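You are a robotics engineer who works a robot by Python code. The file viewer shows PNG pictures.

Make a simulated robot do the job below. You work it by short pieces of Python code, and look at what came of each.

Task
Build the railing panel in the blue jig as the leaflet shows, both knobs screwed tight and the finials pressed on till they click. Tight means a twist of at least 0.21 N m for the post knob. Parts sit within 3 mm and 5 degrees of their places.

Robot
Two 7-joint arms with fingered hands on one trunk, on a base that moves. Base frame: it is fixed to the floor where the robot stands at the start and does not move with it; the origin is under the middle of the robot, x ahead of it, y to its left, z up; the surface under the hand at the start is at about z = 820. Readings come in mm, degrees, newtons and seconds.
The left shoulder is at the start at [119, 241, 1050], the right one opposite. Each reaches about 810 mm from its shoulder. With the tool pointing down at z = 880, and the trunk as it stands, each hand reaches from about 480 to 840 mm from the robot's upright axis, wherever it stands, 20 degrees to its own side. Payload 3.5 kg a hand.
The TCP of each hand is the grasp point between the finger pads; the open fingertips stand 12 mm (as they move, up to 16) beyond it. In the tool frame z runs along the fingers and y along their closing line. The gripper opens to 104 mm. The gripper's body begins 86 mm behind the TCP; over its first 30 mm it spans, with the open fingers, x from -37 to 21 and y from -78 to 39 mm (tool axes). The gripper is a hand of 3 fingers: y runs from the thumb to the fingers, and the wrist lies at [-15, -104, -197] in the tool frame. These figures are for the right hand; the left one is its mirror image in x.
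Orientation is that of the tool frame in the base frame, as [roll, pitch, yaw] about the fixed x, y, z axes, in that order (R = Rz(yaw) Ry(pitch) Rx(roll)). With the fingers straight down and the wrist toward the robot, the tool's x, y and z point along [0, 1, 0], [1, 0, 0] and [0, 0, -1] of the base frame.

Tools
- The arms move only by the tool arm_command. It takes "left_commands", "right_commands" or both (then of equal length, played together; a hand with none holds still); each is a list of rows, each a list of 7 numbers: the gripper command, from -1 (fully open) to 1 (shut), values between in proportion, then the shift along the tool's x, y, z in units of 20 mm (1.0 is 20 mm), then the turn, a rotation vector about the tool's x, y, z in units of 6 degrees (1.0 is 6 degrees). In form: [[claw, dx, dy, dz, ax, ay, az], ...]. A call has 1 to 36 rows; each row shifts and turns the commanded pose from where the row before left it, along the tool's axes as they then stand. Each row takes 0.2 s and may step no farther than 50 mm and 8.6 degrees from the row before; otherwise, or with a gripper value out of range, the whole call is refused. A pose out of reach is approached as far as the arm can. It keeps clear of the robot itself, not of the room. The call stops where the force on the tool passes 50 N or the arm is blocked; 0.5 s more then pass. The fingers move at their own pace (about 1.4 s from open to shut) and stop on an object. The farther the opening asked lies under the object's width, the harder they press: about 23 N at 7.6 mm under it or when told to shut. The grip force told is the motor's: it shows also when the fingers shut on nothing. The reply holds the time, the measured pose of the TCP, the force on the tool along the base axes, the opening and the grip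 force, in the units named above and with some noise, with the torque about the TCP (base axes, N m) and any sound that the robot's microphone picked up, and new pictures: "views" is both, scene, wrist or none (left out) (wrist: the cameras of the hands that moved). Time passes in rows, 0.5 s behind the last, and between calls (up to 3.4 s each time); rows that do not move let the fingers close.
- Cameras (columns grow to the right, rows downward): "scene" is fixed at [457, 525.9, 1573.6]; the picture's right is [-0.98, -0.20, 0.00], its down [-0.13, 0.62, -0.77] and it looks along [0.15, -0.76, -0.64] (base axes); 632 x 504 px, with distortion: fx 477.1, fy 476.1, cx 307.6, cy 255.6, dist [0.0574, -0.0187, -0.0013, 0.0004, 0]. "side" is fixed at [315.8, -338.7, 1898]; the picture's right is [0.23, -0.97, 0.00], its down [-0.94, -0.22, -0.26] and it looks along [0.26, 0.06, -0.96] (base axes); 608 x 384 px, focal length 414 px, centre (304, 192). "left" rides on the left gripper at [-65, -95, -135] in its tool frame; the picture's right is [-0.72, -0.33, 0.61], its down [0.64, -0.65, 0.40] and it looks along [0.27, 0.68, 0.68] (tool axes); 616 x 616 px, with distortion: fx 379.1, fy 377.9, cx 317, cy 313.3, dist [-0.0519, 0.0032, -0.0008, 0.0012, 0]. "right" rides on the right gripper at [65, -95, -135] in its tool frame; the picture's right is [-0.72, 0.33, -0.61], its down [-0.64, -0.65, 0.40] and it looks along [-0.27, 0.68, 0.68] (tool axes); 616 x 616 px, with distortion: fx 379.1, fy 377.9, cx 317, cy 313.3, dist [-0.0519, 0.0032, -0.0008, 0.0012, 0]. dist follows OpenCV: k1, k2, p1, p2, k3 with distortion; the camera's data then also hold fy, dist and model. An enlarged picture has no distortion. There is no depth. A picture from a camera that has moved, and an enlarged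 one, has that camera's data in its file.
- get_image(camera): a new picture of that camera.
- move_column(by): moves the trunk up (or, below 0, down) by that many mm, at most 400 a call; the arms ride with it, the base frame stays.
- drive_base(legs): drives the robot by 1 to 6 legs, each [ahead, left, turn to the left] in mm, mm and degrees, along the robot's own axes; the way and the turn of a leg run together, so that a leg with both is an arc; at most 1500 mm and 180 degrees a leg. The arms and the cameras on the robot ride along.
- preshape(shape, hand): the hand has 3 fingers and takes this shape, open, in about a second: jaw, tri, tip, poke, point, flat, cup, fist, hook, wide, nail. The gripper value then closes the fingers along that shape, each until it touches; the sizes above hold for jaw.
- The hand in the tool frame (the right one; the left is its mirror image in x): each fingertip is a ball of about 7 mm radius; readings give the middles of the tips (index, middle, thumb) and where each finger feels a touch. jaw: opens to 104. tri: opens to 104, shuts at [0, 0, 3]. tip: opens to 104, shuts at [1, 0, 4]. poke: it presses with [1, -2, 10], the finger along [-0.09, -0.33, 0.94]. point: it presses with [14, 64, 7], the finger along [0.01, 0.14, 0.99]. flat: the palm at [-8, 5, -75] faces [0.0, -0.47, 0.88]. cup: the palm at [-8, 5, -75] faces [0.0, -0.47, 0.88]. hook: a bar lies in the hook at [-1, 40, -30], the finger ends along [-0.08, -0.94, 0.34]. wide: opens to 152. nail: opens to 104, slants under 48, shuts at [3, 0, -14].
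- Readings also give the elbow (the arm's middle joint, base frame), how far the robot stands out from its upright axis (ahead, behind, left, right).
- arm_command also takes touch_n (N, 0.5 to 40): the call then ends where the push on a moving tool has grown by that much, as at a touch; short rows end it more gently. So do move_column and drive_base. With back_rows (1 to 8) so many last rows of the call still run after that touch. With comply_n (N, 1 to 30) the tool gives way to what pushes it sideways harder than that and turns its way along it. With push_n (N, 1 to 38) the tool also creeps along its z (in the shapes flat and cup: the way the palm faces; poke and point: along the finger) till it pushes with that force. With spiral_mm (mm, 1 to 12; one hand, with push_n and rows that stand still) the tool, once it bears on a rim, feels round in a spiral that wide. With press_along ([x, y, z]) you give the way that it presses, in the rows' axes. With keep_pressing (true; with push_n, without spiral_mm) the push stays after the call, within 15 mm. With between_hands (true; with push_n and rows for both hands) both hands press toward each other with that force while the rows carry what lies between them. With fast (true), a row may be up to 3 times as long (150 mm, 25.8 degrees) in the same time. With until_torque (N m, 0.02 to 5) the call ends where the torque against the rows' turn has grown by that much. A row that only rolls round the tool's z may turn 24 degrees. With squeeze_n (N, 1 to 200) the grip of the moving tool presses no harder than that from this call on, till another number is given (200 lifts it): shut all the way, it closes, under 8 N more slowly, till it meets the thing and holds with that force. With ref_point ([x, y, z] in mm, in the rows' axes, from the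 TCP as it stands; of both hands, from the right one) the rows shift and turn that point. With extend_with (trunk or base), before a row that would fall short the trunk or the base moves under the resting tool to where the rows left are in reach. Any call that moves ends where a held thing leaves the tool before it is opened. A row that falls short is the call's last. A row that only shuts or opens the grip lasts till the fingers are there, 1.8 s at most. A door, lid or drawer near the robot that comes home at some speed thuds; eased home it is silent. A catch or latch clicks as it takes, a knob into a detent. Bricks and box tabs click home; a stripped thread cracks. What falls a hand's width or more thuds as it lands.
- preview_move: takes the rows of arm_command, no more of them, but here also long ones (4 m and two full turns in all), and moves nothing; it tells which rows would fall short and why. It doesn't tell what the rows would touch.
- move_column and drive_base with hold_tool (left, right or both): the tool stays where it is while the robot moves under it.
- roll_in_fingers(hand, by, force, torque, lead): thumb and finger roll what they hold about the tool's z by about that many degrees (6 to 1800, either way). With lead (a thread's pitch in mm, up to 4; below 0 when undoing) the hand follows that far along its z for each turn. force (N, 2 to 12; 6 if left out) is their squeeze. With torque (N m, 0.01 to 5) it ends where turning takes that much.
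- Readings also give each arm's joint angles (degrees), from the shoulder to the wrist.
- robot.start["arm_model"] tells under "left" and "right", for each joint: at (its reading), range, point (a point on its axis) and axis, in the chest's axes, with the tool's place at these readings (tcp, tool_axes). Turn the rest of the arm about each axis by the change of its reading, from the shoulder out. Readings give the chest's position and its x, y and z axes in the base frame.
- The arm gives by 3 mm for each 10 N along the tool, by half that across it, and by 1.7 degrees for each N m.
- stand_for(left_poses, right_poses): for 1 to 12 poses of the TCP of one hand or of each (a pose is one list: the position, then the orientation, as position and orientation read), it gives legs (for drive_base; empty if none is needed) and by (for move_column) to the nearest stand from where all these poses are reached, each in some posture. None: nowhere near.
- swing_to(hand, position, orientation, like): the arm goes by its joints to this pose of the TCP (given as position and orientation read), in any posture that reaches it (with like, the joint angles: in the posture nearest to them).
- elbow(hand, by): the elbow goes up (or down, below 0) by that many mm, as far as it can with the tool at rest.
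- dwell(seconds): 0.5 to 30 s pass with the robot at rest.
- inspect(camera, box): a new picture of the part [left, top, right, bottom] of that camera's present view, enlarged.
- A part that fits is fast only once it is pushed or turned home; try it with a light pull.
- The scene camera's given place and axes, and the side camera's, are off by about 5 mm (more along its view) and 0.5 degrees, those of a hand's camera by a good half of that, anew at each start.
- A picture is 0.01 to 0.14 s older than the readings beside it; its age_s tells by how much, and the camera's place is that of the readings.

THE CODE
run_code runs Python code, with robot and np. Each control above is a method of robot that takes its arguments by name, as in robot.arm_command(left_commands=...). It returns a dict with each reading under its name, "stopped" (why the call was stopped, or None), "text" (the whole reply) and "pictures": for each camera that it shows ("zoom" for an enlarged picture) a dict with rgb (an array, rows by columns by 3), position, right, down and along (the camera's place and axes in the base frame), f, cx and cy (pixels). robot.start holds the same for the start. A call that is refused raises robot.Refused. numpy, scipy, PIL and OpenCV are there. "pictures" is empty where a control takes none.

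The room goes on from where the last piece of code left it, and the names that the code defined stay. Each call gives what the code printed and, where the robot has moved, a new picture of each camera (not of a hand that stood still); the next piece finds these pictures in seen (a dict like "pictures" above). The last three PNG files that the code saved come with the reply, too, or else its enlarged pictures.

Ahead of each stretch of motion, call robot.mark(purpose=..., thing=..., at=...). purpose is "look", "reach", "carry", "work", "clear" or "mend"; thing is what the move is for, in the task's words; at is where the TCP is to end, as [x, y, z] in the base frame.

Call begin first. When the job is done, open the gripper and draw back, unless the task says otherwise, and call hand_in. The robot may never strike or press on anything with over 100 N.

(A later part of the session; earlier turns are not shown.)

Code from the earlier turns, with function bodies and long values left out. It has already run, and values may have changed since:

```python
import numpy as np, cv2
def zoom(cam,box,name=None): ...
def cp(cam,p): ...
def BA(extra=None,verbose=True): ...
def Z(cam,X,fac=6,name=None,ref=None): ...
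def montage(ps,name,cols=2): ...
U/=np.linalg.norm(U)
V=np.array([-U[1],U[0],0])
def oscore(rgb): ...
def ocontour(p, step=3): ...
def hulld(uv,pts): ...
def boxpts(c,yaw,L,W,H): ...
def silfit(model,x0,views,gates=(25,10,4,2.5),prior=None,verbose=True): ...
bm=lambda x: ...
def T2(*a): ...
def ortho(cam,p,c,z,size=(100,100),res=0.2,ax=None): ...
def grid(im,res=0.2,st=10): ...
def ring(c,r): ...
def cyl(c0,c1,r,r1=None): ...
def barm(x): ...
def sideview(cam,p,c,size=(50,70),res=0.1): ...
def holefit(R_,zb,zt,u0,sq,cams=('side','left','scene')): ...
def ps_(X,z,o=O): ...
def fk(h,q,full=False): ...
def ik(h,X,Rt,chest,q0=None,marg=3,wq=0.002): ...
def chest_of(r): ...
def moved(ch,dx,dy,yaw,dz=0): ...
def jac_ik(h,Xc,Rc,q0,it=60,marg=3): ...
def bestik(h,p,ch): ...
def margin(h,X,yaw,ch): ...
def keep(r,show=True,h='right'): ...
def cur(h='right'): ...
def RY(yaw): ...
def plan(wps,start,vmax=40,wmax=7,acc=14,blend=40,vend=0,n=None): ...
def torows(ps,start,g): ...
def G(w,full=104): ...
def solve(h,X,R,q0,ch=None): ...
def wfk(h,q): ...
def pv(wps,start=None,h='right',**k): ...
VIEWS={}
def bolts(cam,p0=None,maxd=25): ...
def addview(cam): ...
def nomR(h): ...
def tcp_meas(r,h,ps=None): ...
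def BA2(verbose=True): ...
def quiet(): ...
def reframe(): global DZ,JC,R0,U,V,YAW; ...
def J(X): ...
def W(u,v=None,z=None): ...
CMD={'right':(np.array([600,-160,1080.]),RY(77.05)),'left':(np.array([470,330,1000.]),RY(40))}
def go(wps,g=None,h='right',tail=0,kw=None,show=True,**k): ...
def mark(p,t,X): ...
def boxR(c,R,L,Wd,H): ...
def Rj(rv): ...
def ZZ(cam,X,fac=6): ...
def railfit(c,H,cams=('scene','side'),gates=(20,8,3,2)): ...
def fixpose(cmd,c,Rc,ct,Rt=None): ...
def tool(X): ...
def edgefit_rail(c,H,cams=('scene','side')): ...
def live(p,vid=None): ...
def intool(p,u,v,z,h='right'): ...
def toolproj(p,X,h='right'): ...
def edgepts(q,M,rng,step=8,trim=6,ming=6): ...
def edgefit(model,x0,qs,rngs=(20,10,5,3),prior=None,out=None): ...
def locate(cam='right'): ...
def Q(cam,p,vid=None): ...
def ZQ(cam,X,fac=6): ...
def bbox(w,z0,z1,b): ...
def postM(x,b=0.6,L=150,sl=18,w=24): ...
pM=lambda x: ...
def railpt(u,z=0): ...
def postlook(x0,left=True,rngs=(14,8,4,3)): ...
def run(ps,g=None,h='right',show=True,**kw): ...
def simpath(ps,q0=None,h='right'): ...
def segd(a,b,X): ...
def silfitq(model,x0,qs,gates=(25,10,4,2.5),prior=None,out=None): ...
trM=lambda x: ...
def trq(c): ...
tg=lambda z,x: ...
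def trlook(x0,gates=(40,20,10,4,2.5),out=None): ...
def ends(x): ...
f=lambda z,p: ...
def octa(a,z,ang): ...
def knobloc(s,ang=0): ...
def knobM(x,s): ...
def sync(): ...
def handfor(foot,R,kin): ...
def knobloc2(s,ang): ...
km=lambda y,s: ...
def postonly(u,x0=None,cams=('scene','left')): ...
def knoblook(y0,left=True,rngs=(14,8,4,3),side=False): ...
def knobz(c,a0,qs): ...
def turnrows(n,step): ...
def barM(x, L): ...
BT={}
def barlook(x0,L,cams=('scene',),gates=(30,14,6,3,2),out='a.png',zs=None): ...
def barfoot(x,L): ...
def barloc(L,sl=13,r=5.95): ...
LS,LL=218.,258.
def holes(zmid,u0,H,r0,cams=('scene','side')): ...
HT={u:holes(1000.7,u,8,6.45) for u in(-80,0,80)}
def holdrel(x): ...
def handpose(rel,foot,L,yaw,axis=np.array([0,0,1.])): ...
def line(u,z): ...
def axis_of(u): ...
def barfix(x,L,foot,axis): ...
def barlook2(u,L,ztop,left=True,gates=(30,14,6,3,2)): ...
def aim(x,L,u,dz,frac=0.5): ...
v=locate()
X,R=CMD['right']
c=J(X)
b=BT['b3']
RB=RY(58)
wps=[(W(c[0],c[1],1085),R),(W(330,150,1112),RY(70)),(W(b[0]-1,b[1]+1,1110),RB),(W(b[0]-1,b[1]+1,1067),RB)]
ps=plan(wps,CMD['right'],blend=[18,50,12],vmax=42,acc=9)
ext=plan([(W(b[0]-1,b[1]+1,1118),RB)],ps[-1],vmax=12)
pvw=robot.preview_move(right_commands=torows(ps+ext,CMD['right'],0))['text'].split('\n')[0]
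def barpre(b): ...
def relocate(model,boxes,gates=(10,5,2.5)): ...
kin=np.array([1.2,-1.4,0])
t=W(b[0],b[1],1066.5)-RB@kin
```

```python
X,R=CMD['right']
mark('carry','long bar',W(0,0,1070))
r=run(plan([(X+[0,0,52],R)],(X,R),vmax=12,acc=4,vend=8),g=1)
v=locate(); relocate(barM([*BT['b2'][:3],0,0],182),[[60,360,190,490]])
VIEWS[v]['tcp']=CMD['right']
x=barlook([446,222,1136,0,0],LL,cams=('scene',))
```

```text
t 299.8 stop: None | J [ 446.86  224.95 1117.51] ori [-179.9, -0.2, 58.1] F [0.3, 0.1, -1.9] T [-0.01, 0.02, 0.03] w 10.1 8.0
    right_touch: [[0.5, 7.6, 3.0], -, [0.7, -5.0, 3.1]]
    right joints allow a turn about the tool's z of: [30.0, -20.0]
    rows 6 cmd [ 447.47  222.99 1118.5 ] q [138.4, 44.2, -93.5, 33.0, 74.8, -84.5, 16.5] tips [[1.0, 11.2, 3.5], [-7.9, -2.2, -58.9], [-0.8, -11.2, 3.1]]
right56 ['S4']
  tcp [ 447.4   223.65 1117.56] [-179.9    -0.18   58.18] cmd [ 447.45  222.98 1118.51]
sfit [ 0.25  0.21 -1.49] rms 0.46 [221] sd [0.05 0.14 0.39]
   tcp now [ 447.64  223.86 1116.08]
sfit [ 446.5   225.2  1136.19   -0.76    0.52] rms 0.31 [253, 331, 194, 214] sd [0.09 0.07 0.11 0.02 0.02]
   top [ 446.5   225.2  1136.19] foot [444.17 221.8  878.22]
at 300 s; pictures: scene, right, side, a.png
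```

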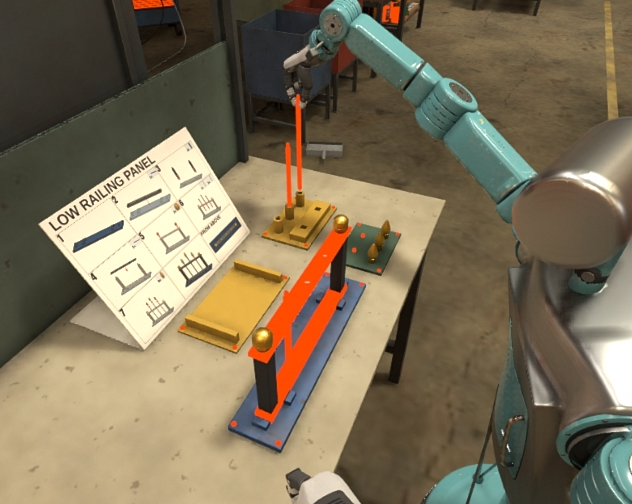

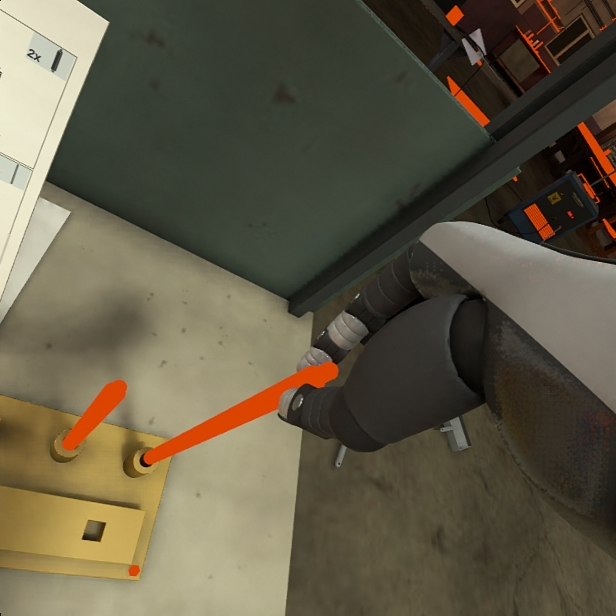

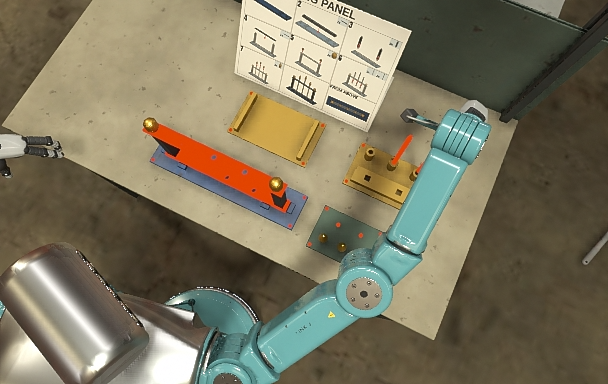

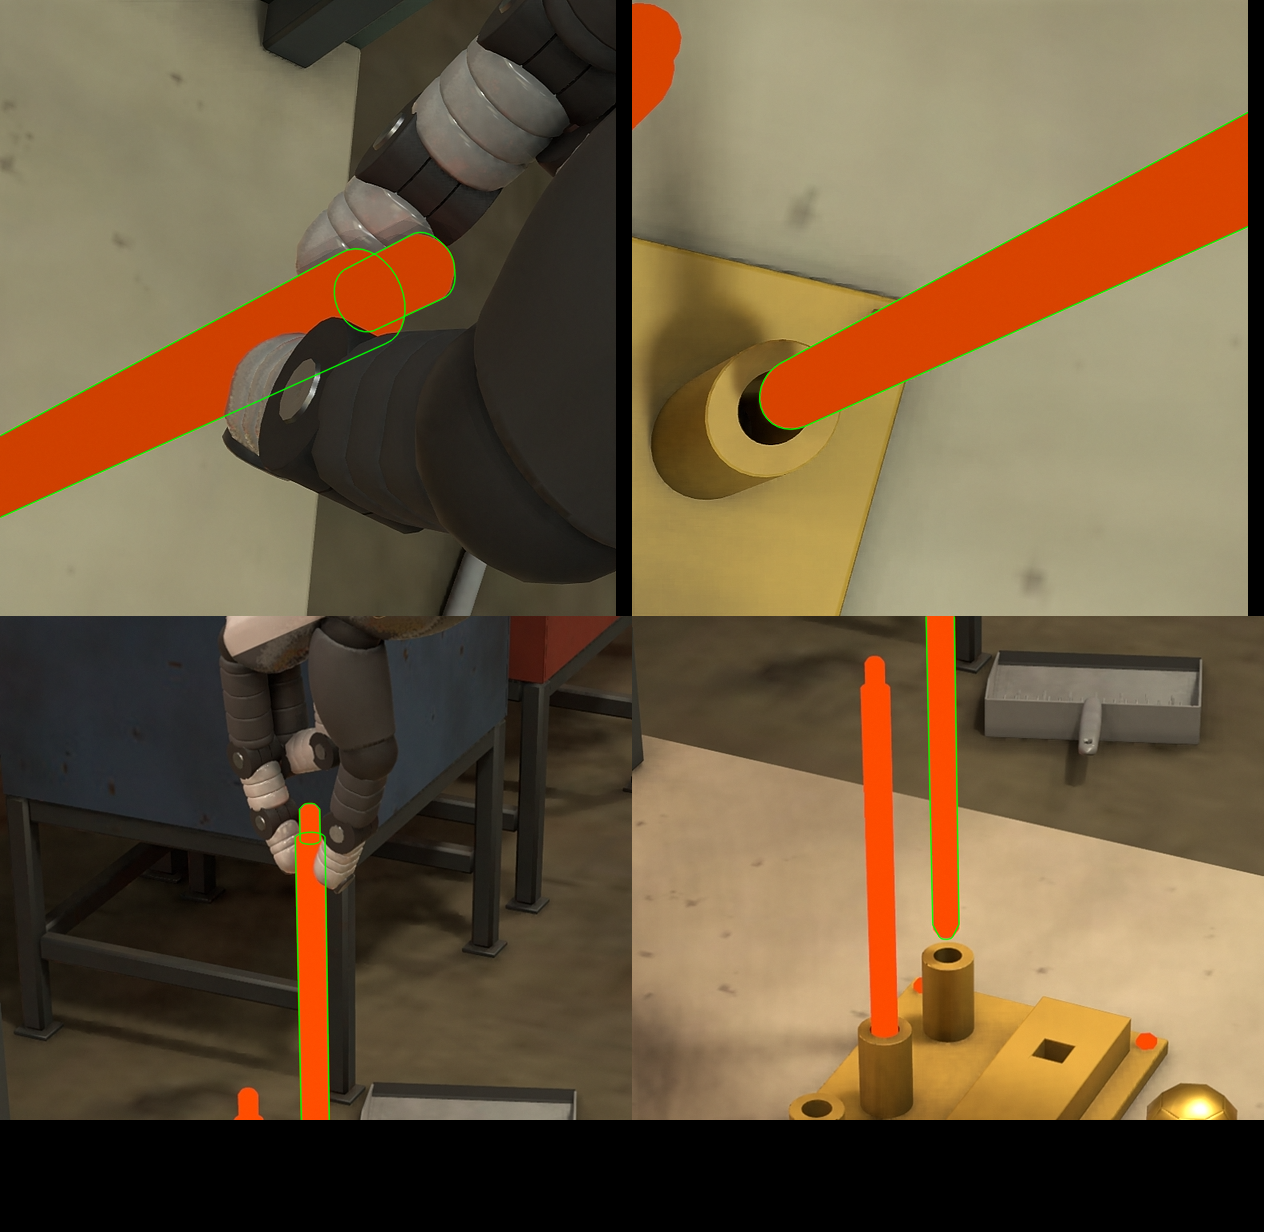

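```python
rel=holdrel(x); hu,hv=HT[0]
wps=[handpose(rel,[425,150,893],LL,66),handpose(rel,[60,85,1020],LL,104),handpose(rel,[hu,hv,1026],LL,112),handpose(rel,[hu,hv,1009.5],LL,112)]
ps=plan(wps,CMD['right'],blend=[35,45,10],vmax=34,acc=5)
for (q,e),p in list(zip(simpath(ps),ps))[::3]: print(J(p[0]).round(),q.round(),round(e))
pvw=robot.preview_move(right_commands=torows(ps+plan([handpose(rel,[hu,hv,830],LL,112)],ps[-1]),CMD['right'],0))['text'].split('\n')[0]; print(pvw,len(ps))
if 'every row' in pvw:
    mark('carry','long bar',ps[-1][0]); r=run(ps+[ps[-1]]*2); locate()
    x=barlook([hu,hv,1009.5+LL,0,0],LL,cams=('scene',),gates=(50,25,12,5,2))
    r=keep(robot.dwell(seconds=0.5),False); locate()
    x=barlook(x,LL,cams=('scene',))
```

```text
[ 447.  221. 1117.] [139.  46. -93.  36.  75. -85.  17.] 0
[ 436.  184. 1124.] [142.  56. -93.  56.  75. -90.  23.] 0
[ 379.  141. 1147.] [146.  59. -90.  72.  80. -96.  27.] 0
[ 287.  125. 1180.] [147.  51. -88.  74.  85. -98.  30.] 0
[ 194.  108. 1212.] [148.  39. -85.  69.  90. -98.  30.] 0
[ 101.   92. 1244.] [149.  25. -82.  57.  94. -98.  25.] 0
[  30.   41. 1261.] [151.  18. -79.  57.  98. -98.  27.] 0
[   1.   -0. 1259.] [151.  17. -77.  64. 100. -98.  32.] 0
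every row is in reach 24
t 305.1 stop: None | J [  -0.26   -0.28 1248.42] ori [179.1, -0.2, 111.8] F [-0.2, 0.3, -2.6] T [0.02, -0.05, -0.01] w 10.1 7.5
    left_mean force: [0.04, 0.2, -0.03]
    right_mean force: [0.3, -0.21, -2.03]
    right_touch: [[1.7, 7.4, 2.6], -, [0.6, -5.2, 2.6]]
    right joints allow a turn about the tool's z of: [70.0, -70.0]
    rows 26 cmd [   0.4    -0.41 1247.38] q [152.1, 18.4, -80.0, 66.8, 102.5, -95.6, 34.0] tips [[1.0, 11.2, 3.5], [-7.9, -2.2, -58.9], [-0.8, -11.2, 3.1]]
right57 ['J2', 'R2', 'R4', 'S1']
  tcp [   0.5    -1.38 1249.18] [179.07  -0.13 111.91] cmd [   0.4    -0.41 1247.39]
sfit [  -1.69   -0.47 1268.18   -0.69   -0.3 ] rms 0.5 [257, 261, 230, 163] sd [0.01 0.03 0.06 0.01 0.01]
   top [  -1.69   -0.47 1268.18] foot [  -0.32   -3.58 1010.2 ]
right58 ['J2', 'R2', 'R4', 'S1']
  tcp [   0.63   -1.24 1248.94] [179.09  -0.15 111.91] cmd [   0.4    -0.41 1247.38]
sfit [  -1.75   -0.73 1268.03    0.08   -0.83] rms 0.44 [253, 254, 224, 174] sd [0.01 0.03 0.06 0.01 0.01]
   top [  -1.75   -0.73 1268.03] foot [   2.     -0.38 1010.05]
at 306 s; pictures: scene, right, side, a.png
```

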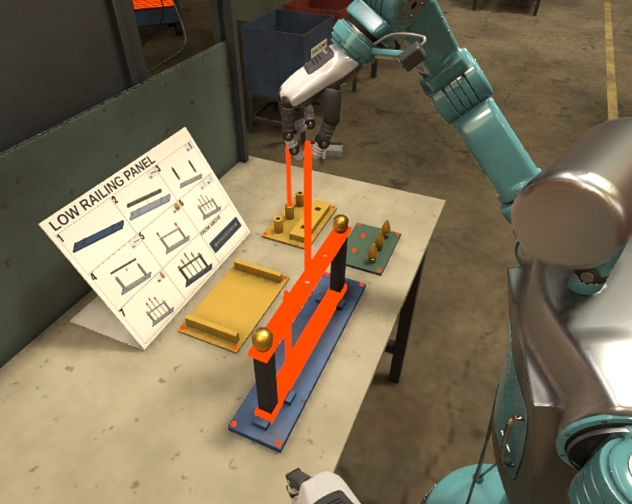

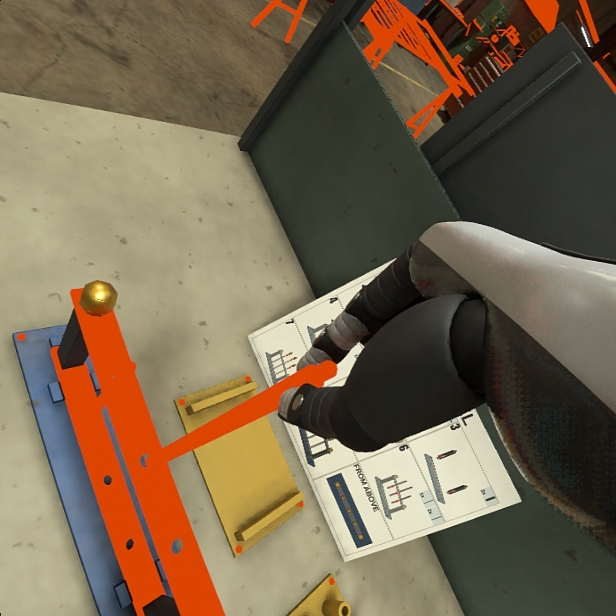

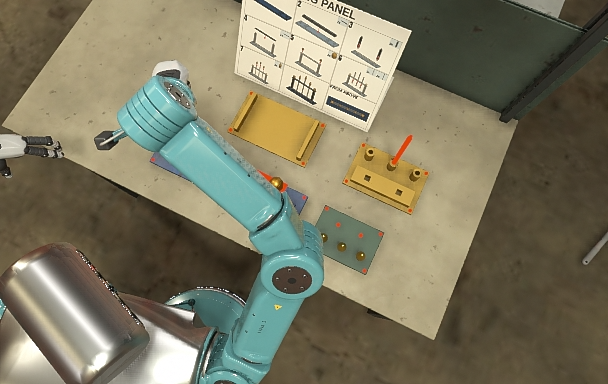

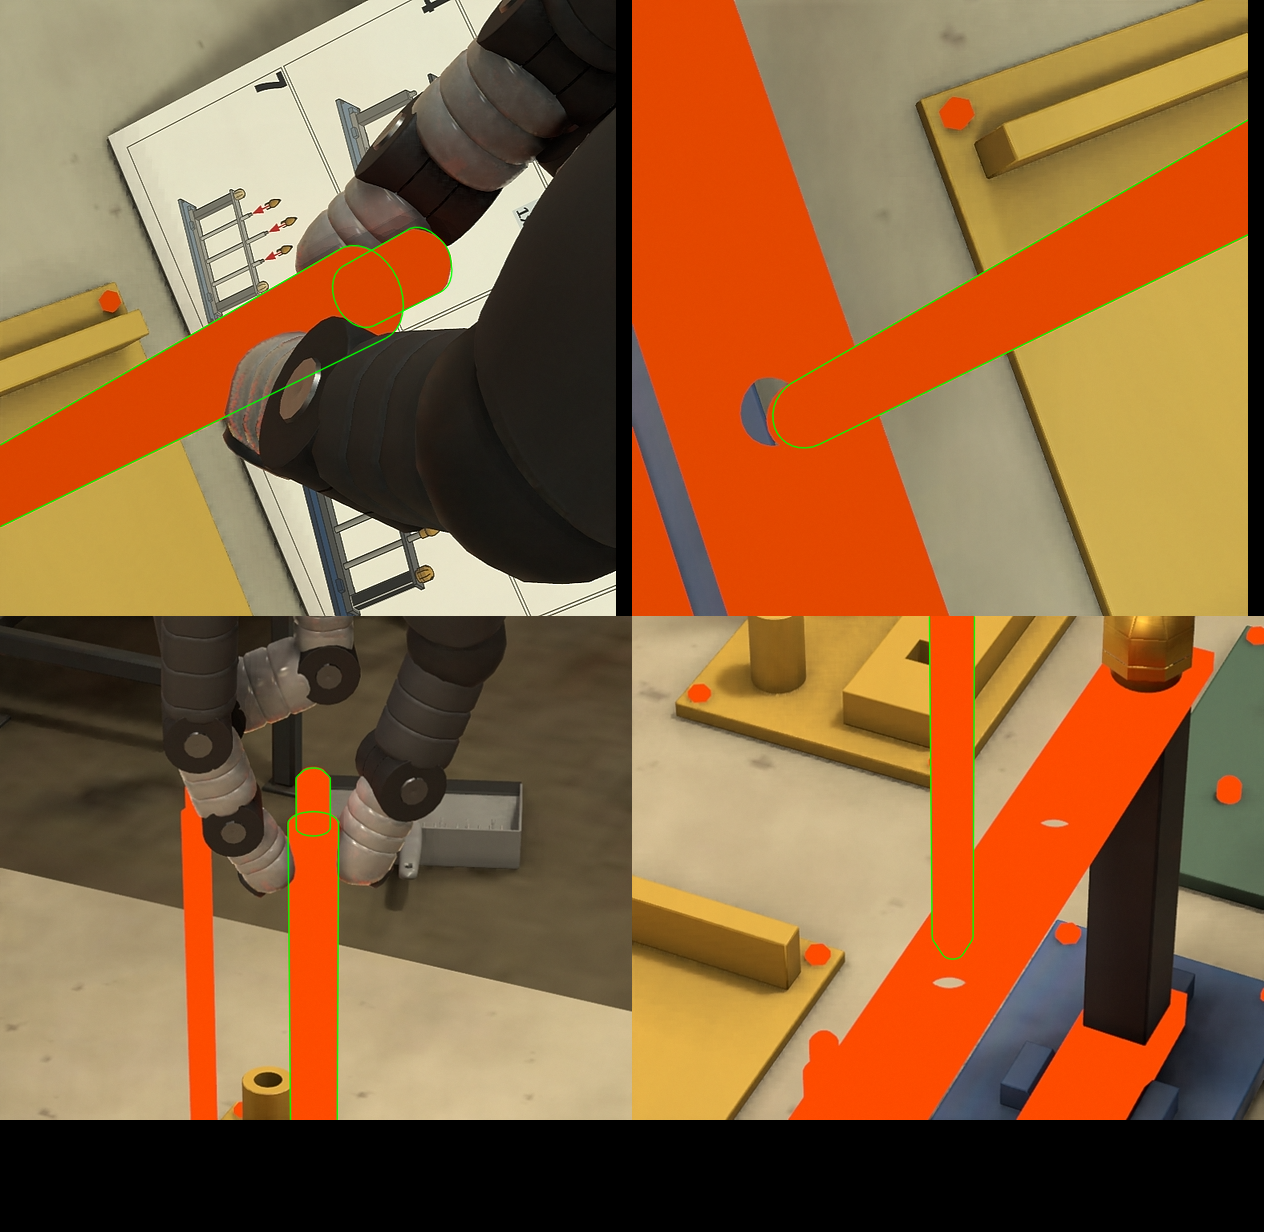

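```python
sync(); X,R=CMD['right']
d=-1.7*U+1.4*V-np.array([0,0,2.0])
mark('carry','long bar',X+d)
r=run([(X+d*k/4,R) for k in range(1,5)]+[(X+d,R)]*2); locate()
x=barlook(x+[-1.7,1.4,-2,0,0],LL,cams=('scene',),gates=(50,25,12,5,2),out=None)
fs=[barfoot(x,LL)]
for i in range(2):
    r=keep(robot.dwell(seconds=0.5),False); x=barlook(x,LL,cams=('scene',),gates=(50,25,12,5,2)); fs.append(barfoot(x,LL))
print(HT[0],np.mean(fs,0)); quiet()
```

```text
t 306.9 stop: None | J [  -2.41    1.49 1247.32] ori [179.1, -0.2, 111.9] F [0.6, 0.2, -2.0] T [-0.04, 0.0, 0.01] w 10.1 8.2
    left_mean force: [-0.16, -0.1, 0.32]
    right_mean force: [-0.54, -0.38, -2.21]
    right_touch: [[1.8, 6.9, 3.0], -, [1.2, -4.8, 3.3]]
    right joints allow a turn about the tool's z of: [70.0, -70.0]
    rows 6 cmd [  -1.07    0.16 1246.94] q [151.7, 18.2, -80.0, 66.7, 102.3, -95.3, 33.9] tips [[1.0, 11.2, 3.5], [-7.9, -2.2, -58.9], [-0.8, -11.2, 3.1]]
right59 ['J2', 'R2', 'R4', 'S1']
  tcp [  -1.58    1.29 1247.15] [179.16  -0.15 111.91] cmd [  -1.08    0.15 1246.93]
sfit [  -3.94    1.17 1266.65    0.19   -0.88] rms 0.36 [256, 255, 226, 181] sd [0.01 0.03 0.06 0.01 0.01]
   top [  -3.94    1.17 1266.65] foot [   0.05    2.02 1008.69]
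sfit [  -3.84    1.29 1266.58   -0.36   -0.6 ] rms 0.36 [250, 259, 227, 174] sd [0.01 0.03 0.07 0.01 0.01]
   top [  -3.84    1.29 1266.58] foot [  -1.13   -0.34 1008.6 ]
sfit [  -3.63    1.43 1266.68   -0.75   -0.03] rms 0.39 [255, 269, 227, 175] sd [0.01 0.03 0.07 0.01 0.01]
   top [  -3.63    1.43 1266.68] foot [  -3.48   -1.96 1008.7 ]
[-1.25 -0.85] [  -1.52   -0.09 1008.66]
at 308 s; pictures: scene, side, a.png, q.png
```

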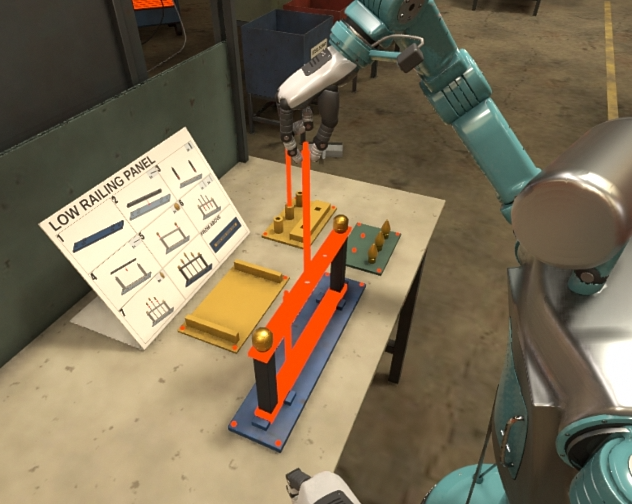

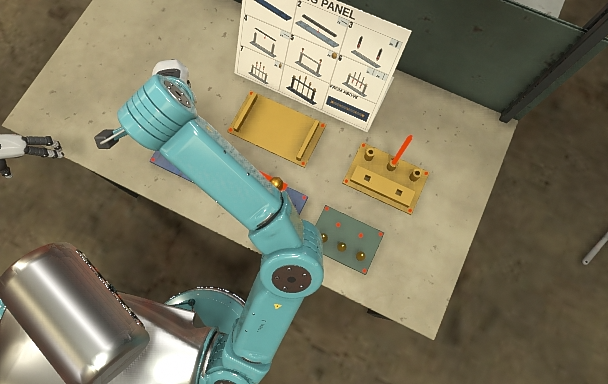

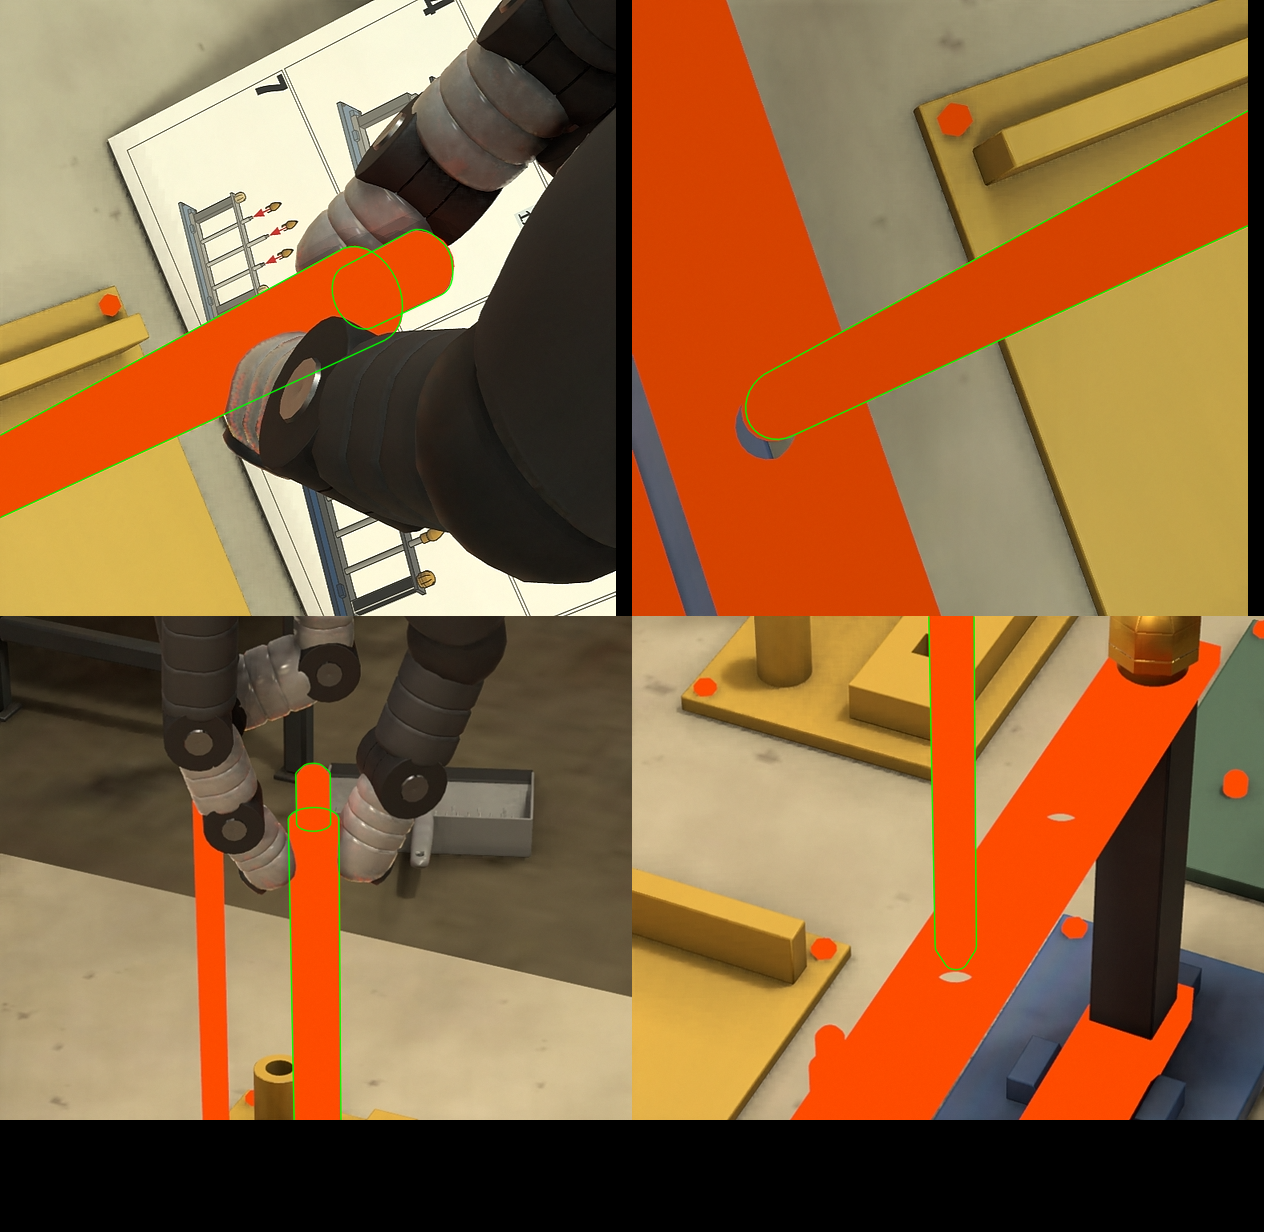

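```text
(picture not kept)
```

```python
import inspect as _i
X,R=CMD['right']
X1=X+np.array([0,0,-24.])+0.5*(W(HT[0][0],HT[0][1],0)-W(-1.5,-0.1,0))
mark('carry','long bar',X1)
r=go([(X1,R)],vmax=4.5,acc=3,kw=dict(touch_n=3))
v=locate(); print(J(VIEWS[v]['tcp'][0]))
x=barlook([x[0],x[1],x[2]-24 if not r['stopped'] else x[2]-6,x[3],x[4]],LL)
```

```text
t 309.6 stop: None | J [  -2.67    1.64 1224.52] ori [179.0, -0.2, 111.8] F [0.7, -0.4, -2.2] T [0.02, 0.04, -0.03] w 10.1 7.8
    right_touch: [[2.3, 7.4, 2.4], -, [1.3, -5.0, 3.0]]
    right joints allow a turn about the tool's z of: [80.0, -80.0]
    rows 7 cmd [  -0.96   -0.22 1222.93] q [149.5, 21.1, -80.0, 73.8, 101.3, -93.2, 37.6] tips [[1.0, 11.2, 3.5], [-7.9, -2.2, -58.9], [-0.8, -11.2, 3.1]]
right60 ['J2', 'R2', 'R4', 'S1']
  tcp [  -1.06    1.21 1223.36] [179.06  -0.19 111.91] cmd [  -0.96   -0.23 1222.94]
[  -1.06    1.21 1223.36]
sfit [  -3.31    1.74 1242.44   -0.51   -0.44] rms 0.44 [256, 238, 220, 137] sd [0.01 0.03 0.07 0.02 0.01]
   top [  -3.31    1.74 1242.44] foot [ -1.32  -0.57 984.45]
at 310 s; pictures: scene, right, side, a.png
```

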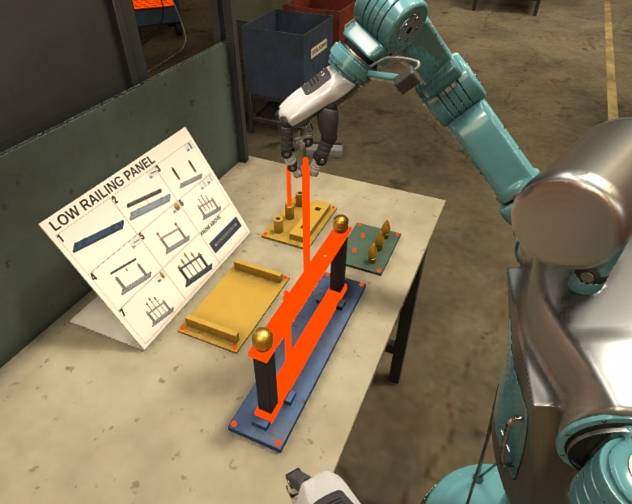

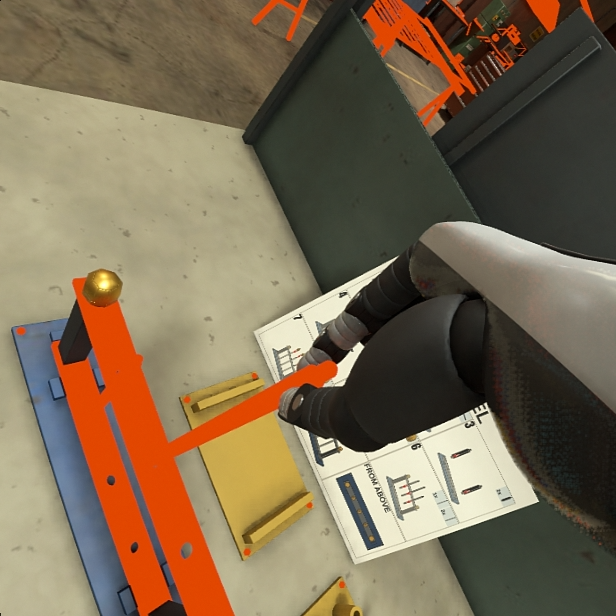

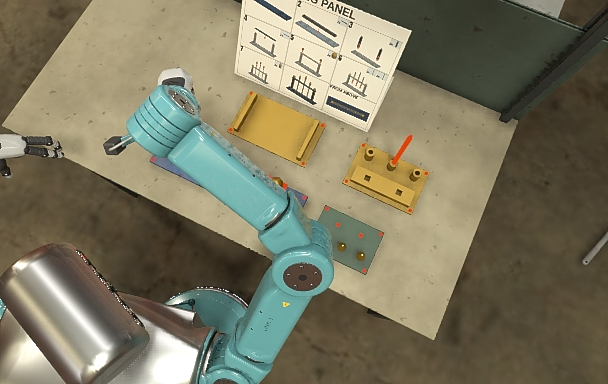

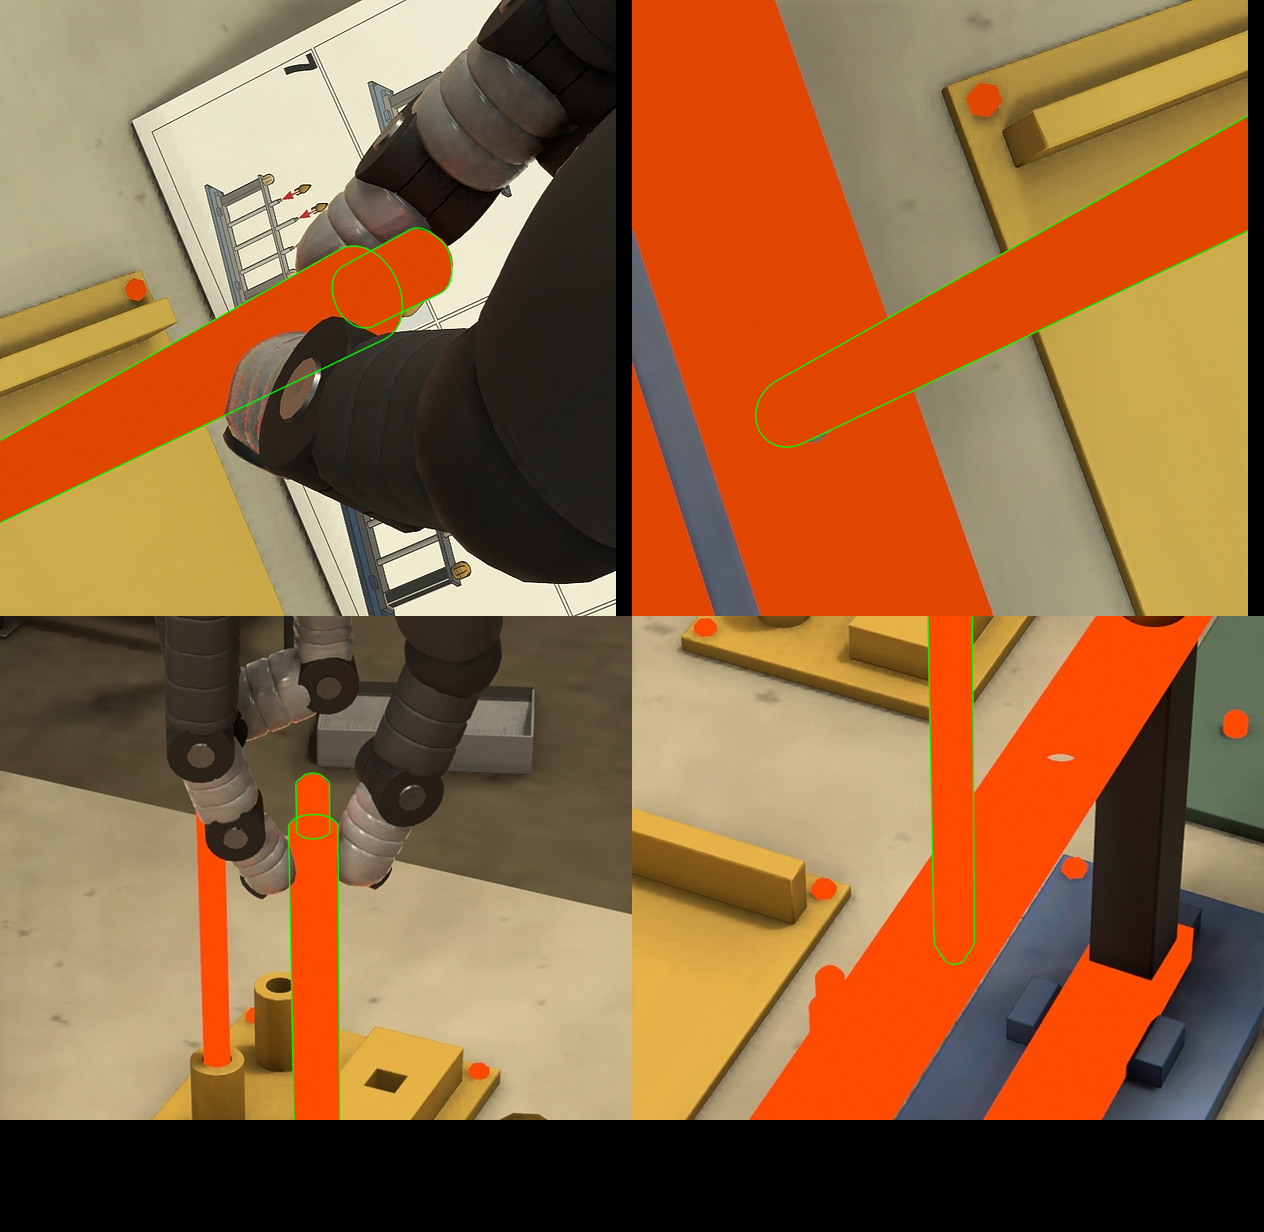

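```python
sync()
w1=barfix(x,LL,line(0,950),axis_of(0)); w2=barfix(x,LL,line(0,852.5),axis_of(0))
print(J(w1[0]),J(w2[0]))
ps=plan([w1,w2],CMD['right'],vmax=16)
print(robot.preview_move(right_commands=torows(ps,CMD['right'],1))['text'].split('\n')[0])
mark('carry','long bar',w2[0])
r=run(ps)
v=locate(); locate('left')
x=barlook2(0,LL,852.5+LL,left=True)
```

```text
[   0.15   -2.02 1188.91] [   0.51   -1.6  1091.41]
every row is in reach
t 312.2 stop: None | J [   0.2    -1.5  1090.62] ori [178.6, 0.4, 111.8] F [0.8, 0.8, -2.8] T [-0.01, 0.03, -0.02] w 10.1 8.7
    right_touch: [[1.8, 7.1, 3.0], -, [1.2, -5.5, 2.8]]
    right joints allow a turn about the tool's z of: [120.0, -120.0]
    rows 10 cmd [   0.51   -1.6  1091.41] q [138.9, 32.1, -85.4, 103.3, 92.2, -81.1, 53.1] tips [[1.0, 11.2, 3.5], [-7.9, -2.2, -58.9], [-0.8, -11.2, 3.1]]
right61 ['J2', 'S1']
  tcp [   1.51   -1.68 1090.67] [178.63   0.48 111.88] cmd [   0.5    -1.6  1091.41]
left62 ['J1', 'J2', 'S2']
  tcp [-365.19 -191.43  997.21] [-179.94    0.05   39.96] cmd [-365.65 -192.71  998.83]
sfit [  -0.54   -1.7  1110.11    0.19    0.1 ] rms 0.52 [201, 122, 133, 99, 241, 248] sd [0.01 0.04 0.06 0.01 0.01]
   top [  -0.54   -1.7  1110.11] foot [ -1.    -0.85 852.12] hole [-0.64 -0.15]
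at 312 s; pictures: scene, right, side, a.png
```

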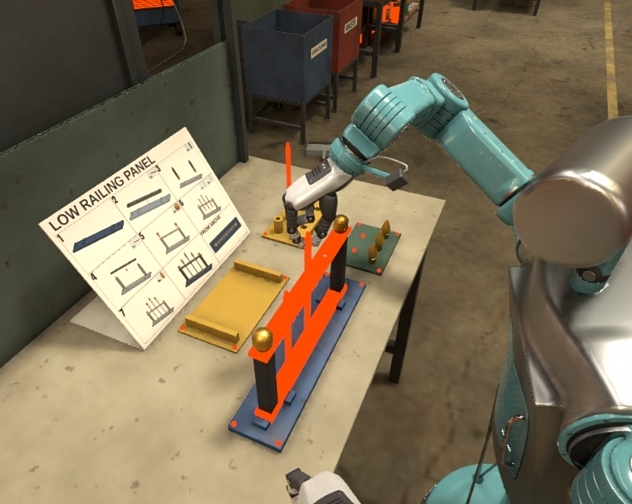

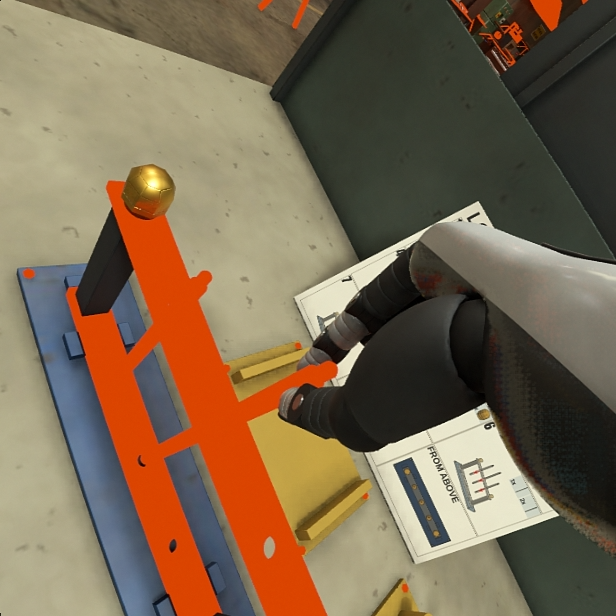

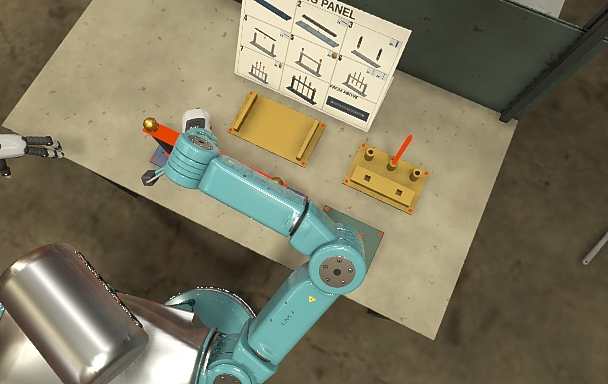

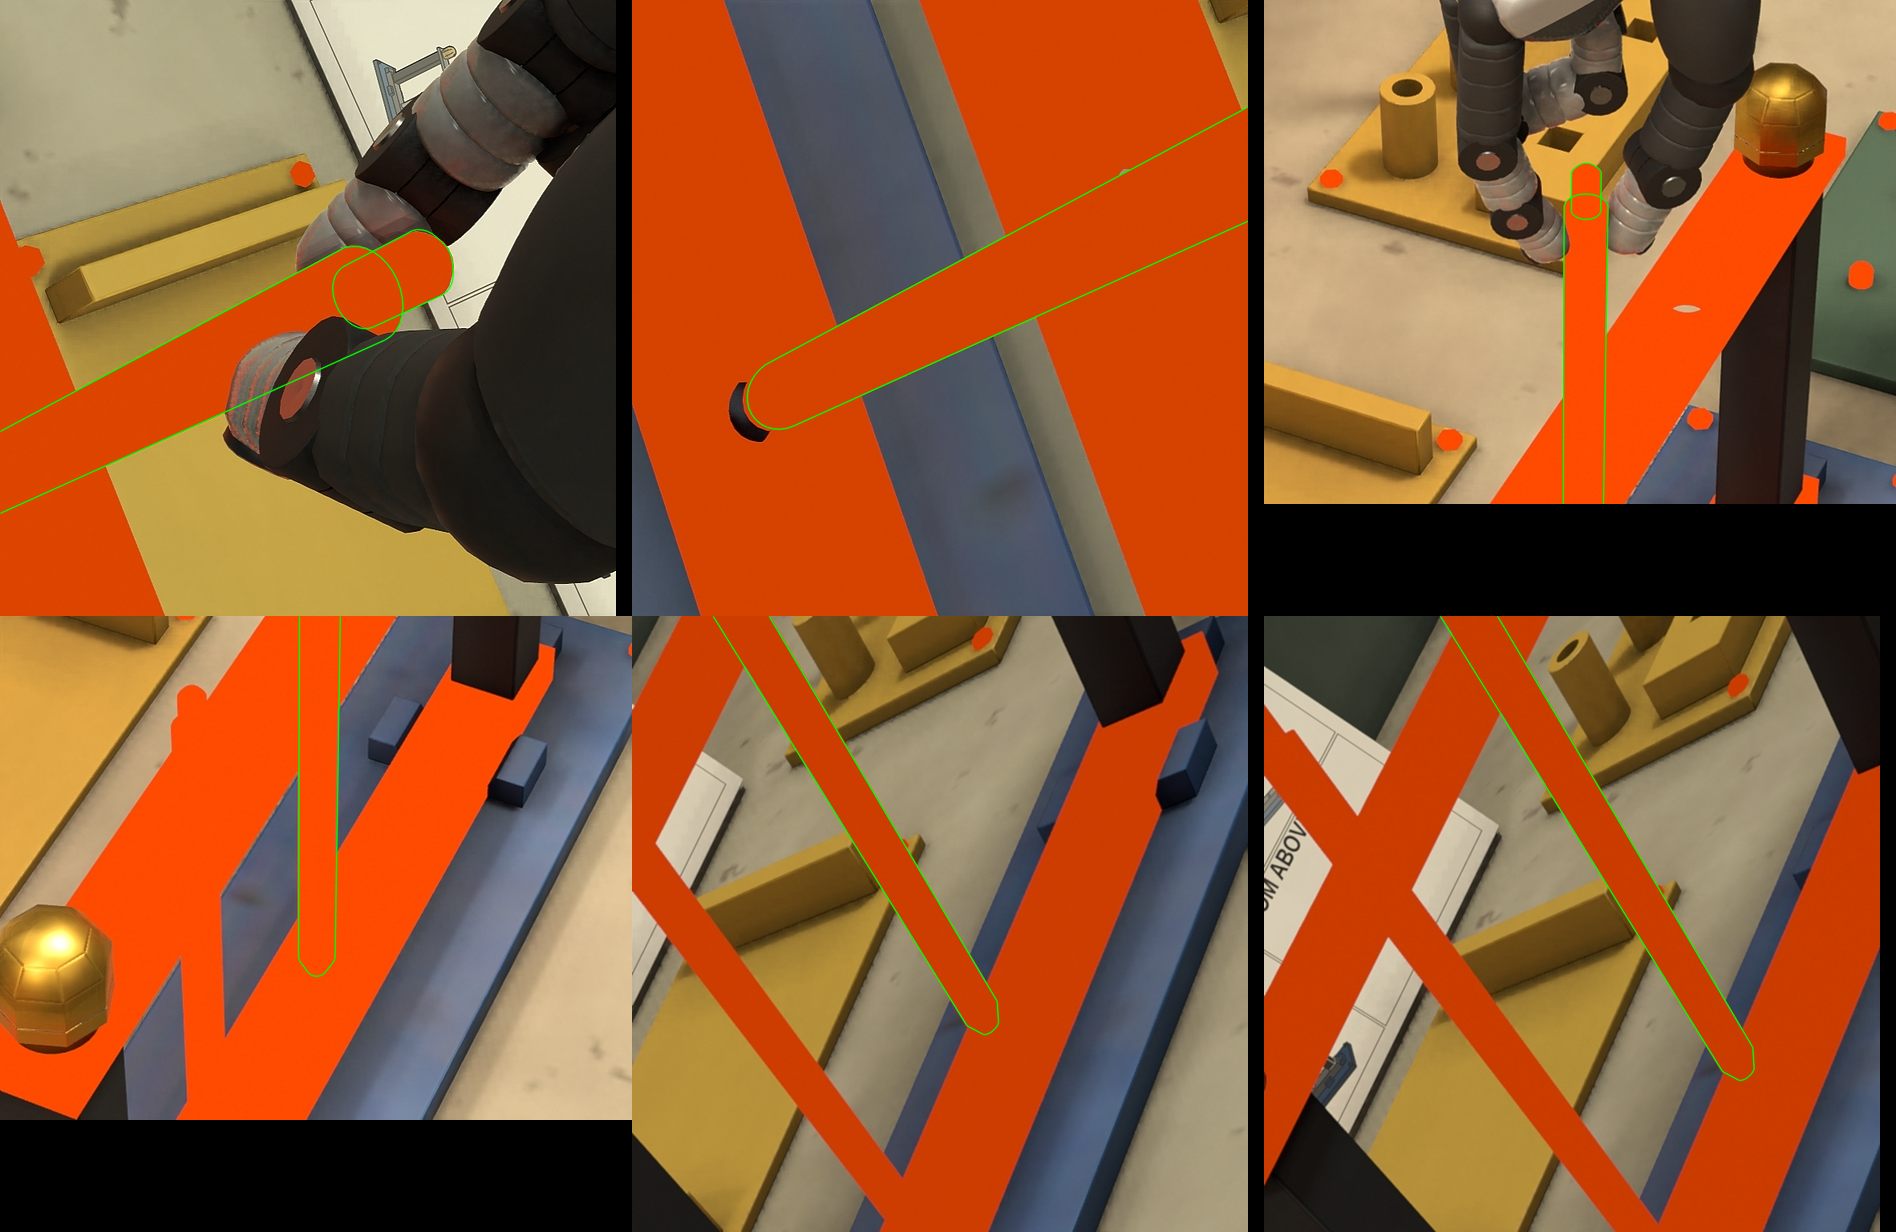

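```python
X,R=CMD['right']
X1=X+np.array([0,0,-22.2])+(W(-0.4,0.6,0)-W(0,0,0))
mark('carry','long bar',X1)
r=go([(X1,R)],vmax=4.5,acc=3,kw=dict(touch_n=3.5))
v=locate()
x=barlook2(0,LL,830+LL,left=True)
```

```text
t 313.7 stop: None | J [   0.78   -0.45 1069.43] ori [178.6, 0.4, 111.9] F [0.0, 0.3, -0.3] T [0.02, -0.01, 0.0] w 10.1 8.4
    right_touch: [[1.6, 7.0, 3.4], -, [0.7, -5.1, 2.8]]
    right joints allow a turn about the tool's z of: [130.0, -120.0]
    rows 6 cmd [   0.11   -1.   1069.22] q [136.9, 33.0, -86.3, 106.5, 89.7, -79.5, 55.3] tips [[1.0, 11.2, 3.5], [-7.9, -2.2, -58.9], [-0.8, -11.2, 3.1]]
right63 ['J2', 'S1']
  tcp [   1.46   -1.39 1069.6 ] [178.7    0.46 111.91] cmd [   0.12   -1.   1069.21]
sfit [  -0.81   -1.73 1089.11    0.22   -0.11] rms 0.55 [159, 145, 91, 99, 242, 249] sd [0.02 0.06 0.08 0.02 0.01]
   top [  -0.81   -1.73 1089.11] foot [ -0.31  -0.73 831.12] hole [-0.64 -0.15]
at 314 s; pictures: scene, right, side, a.png
```

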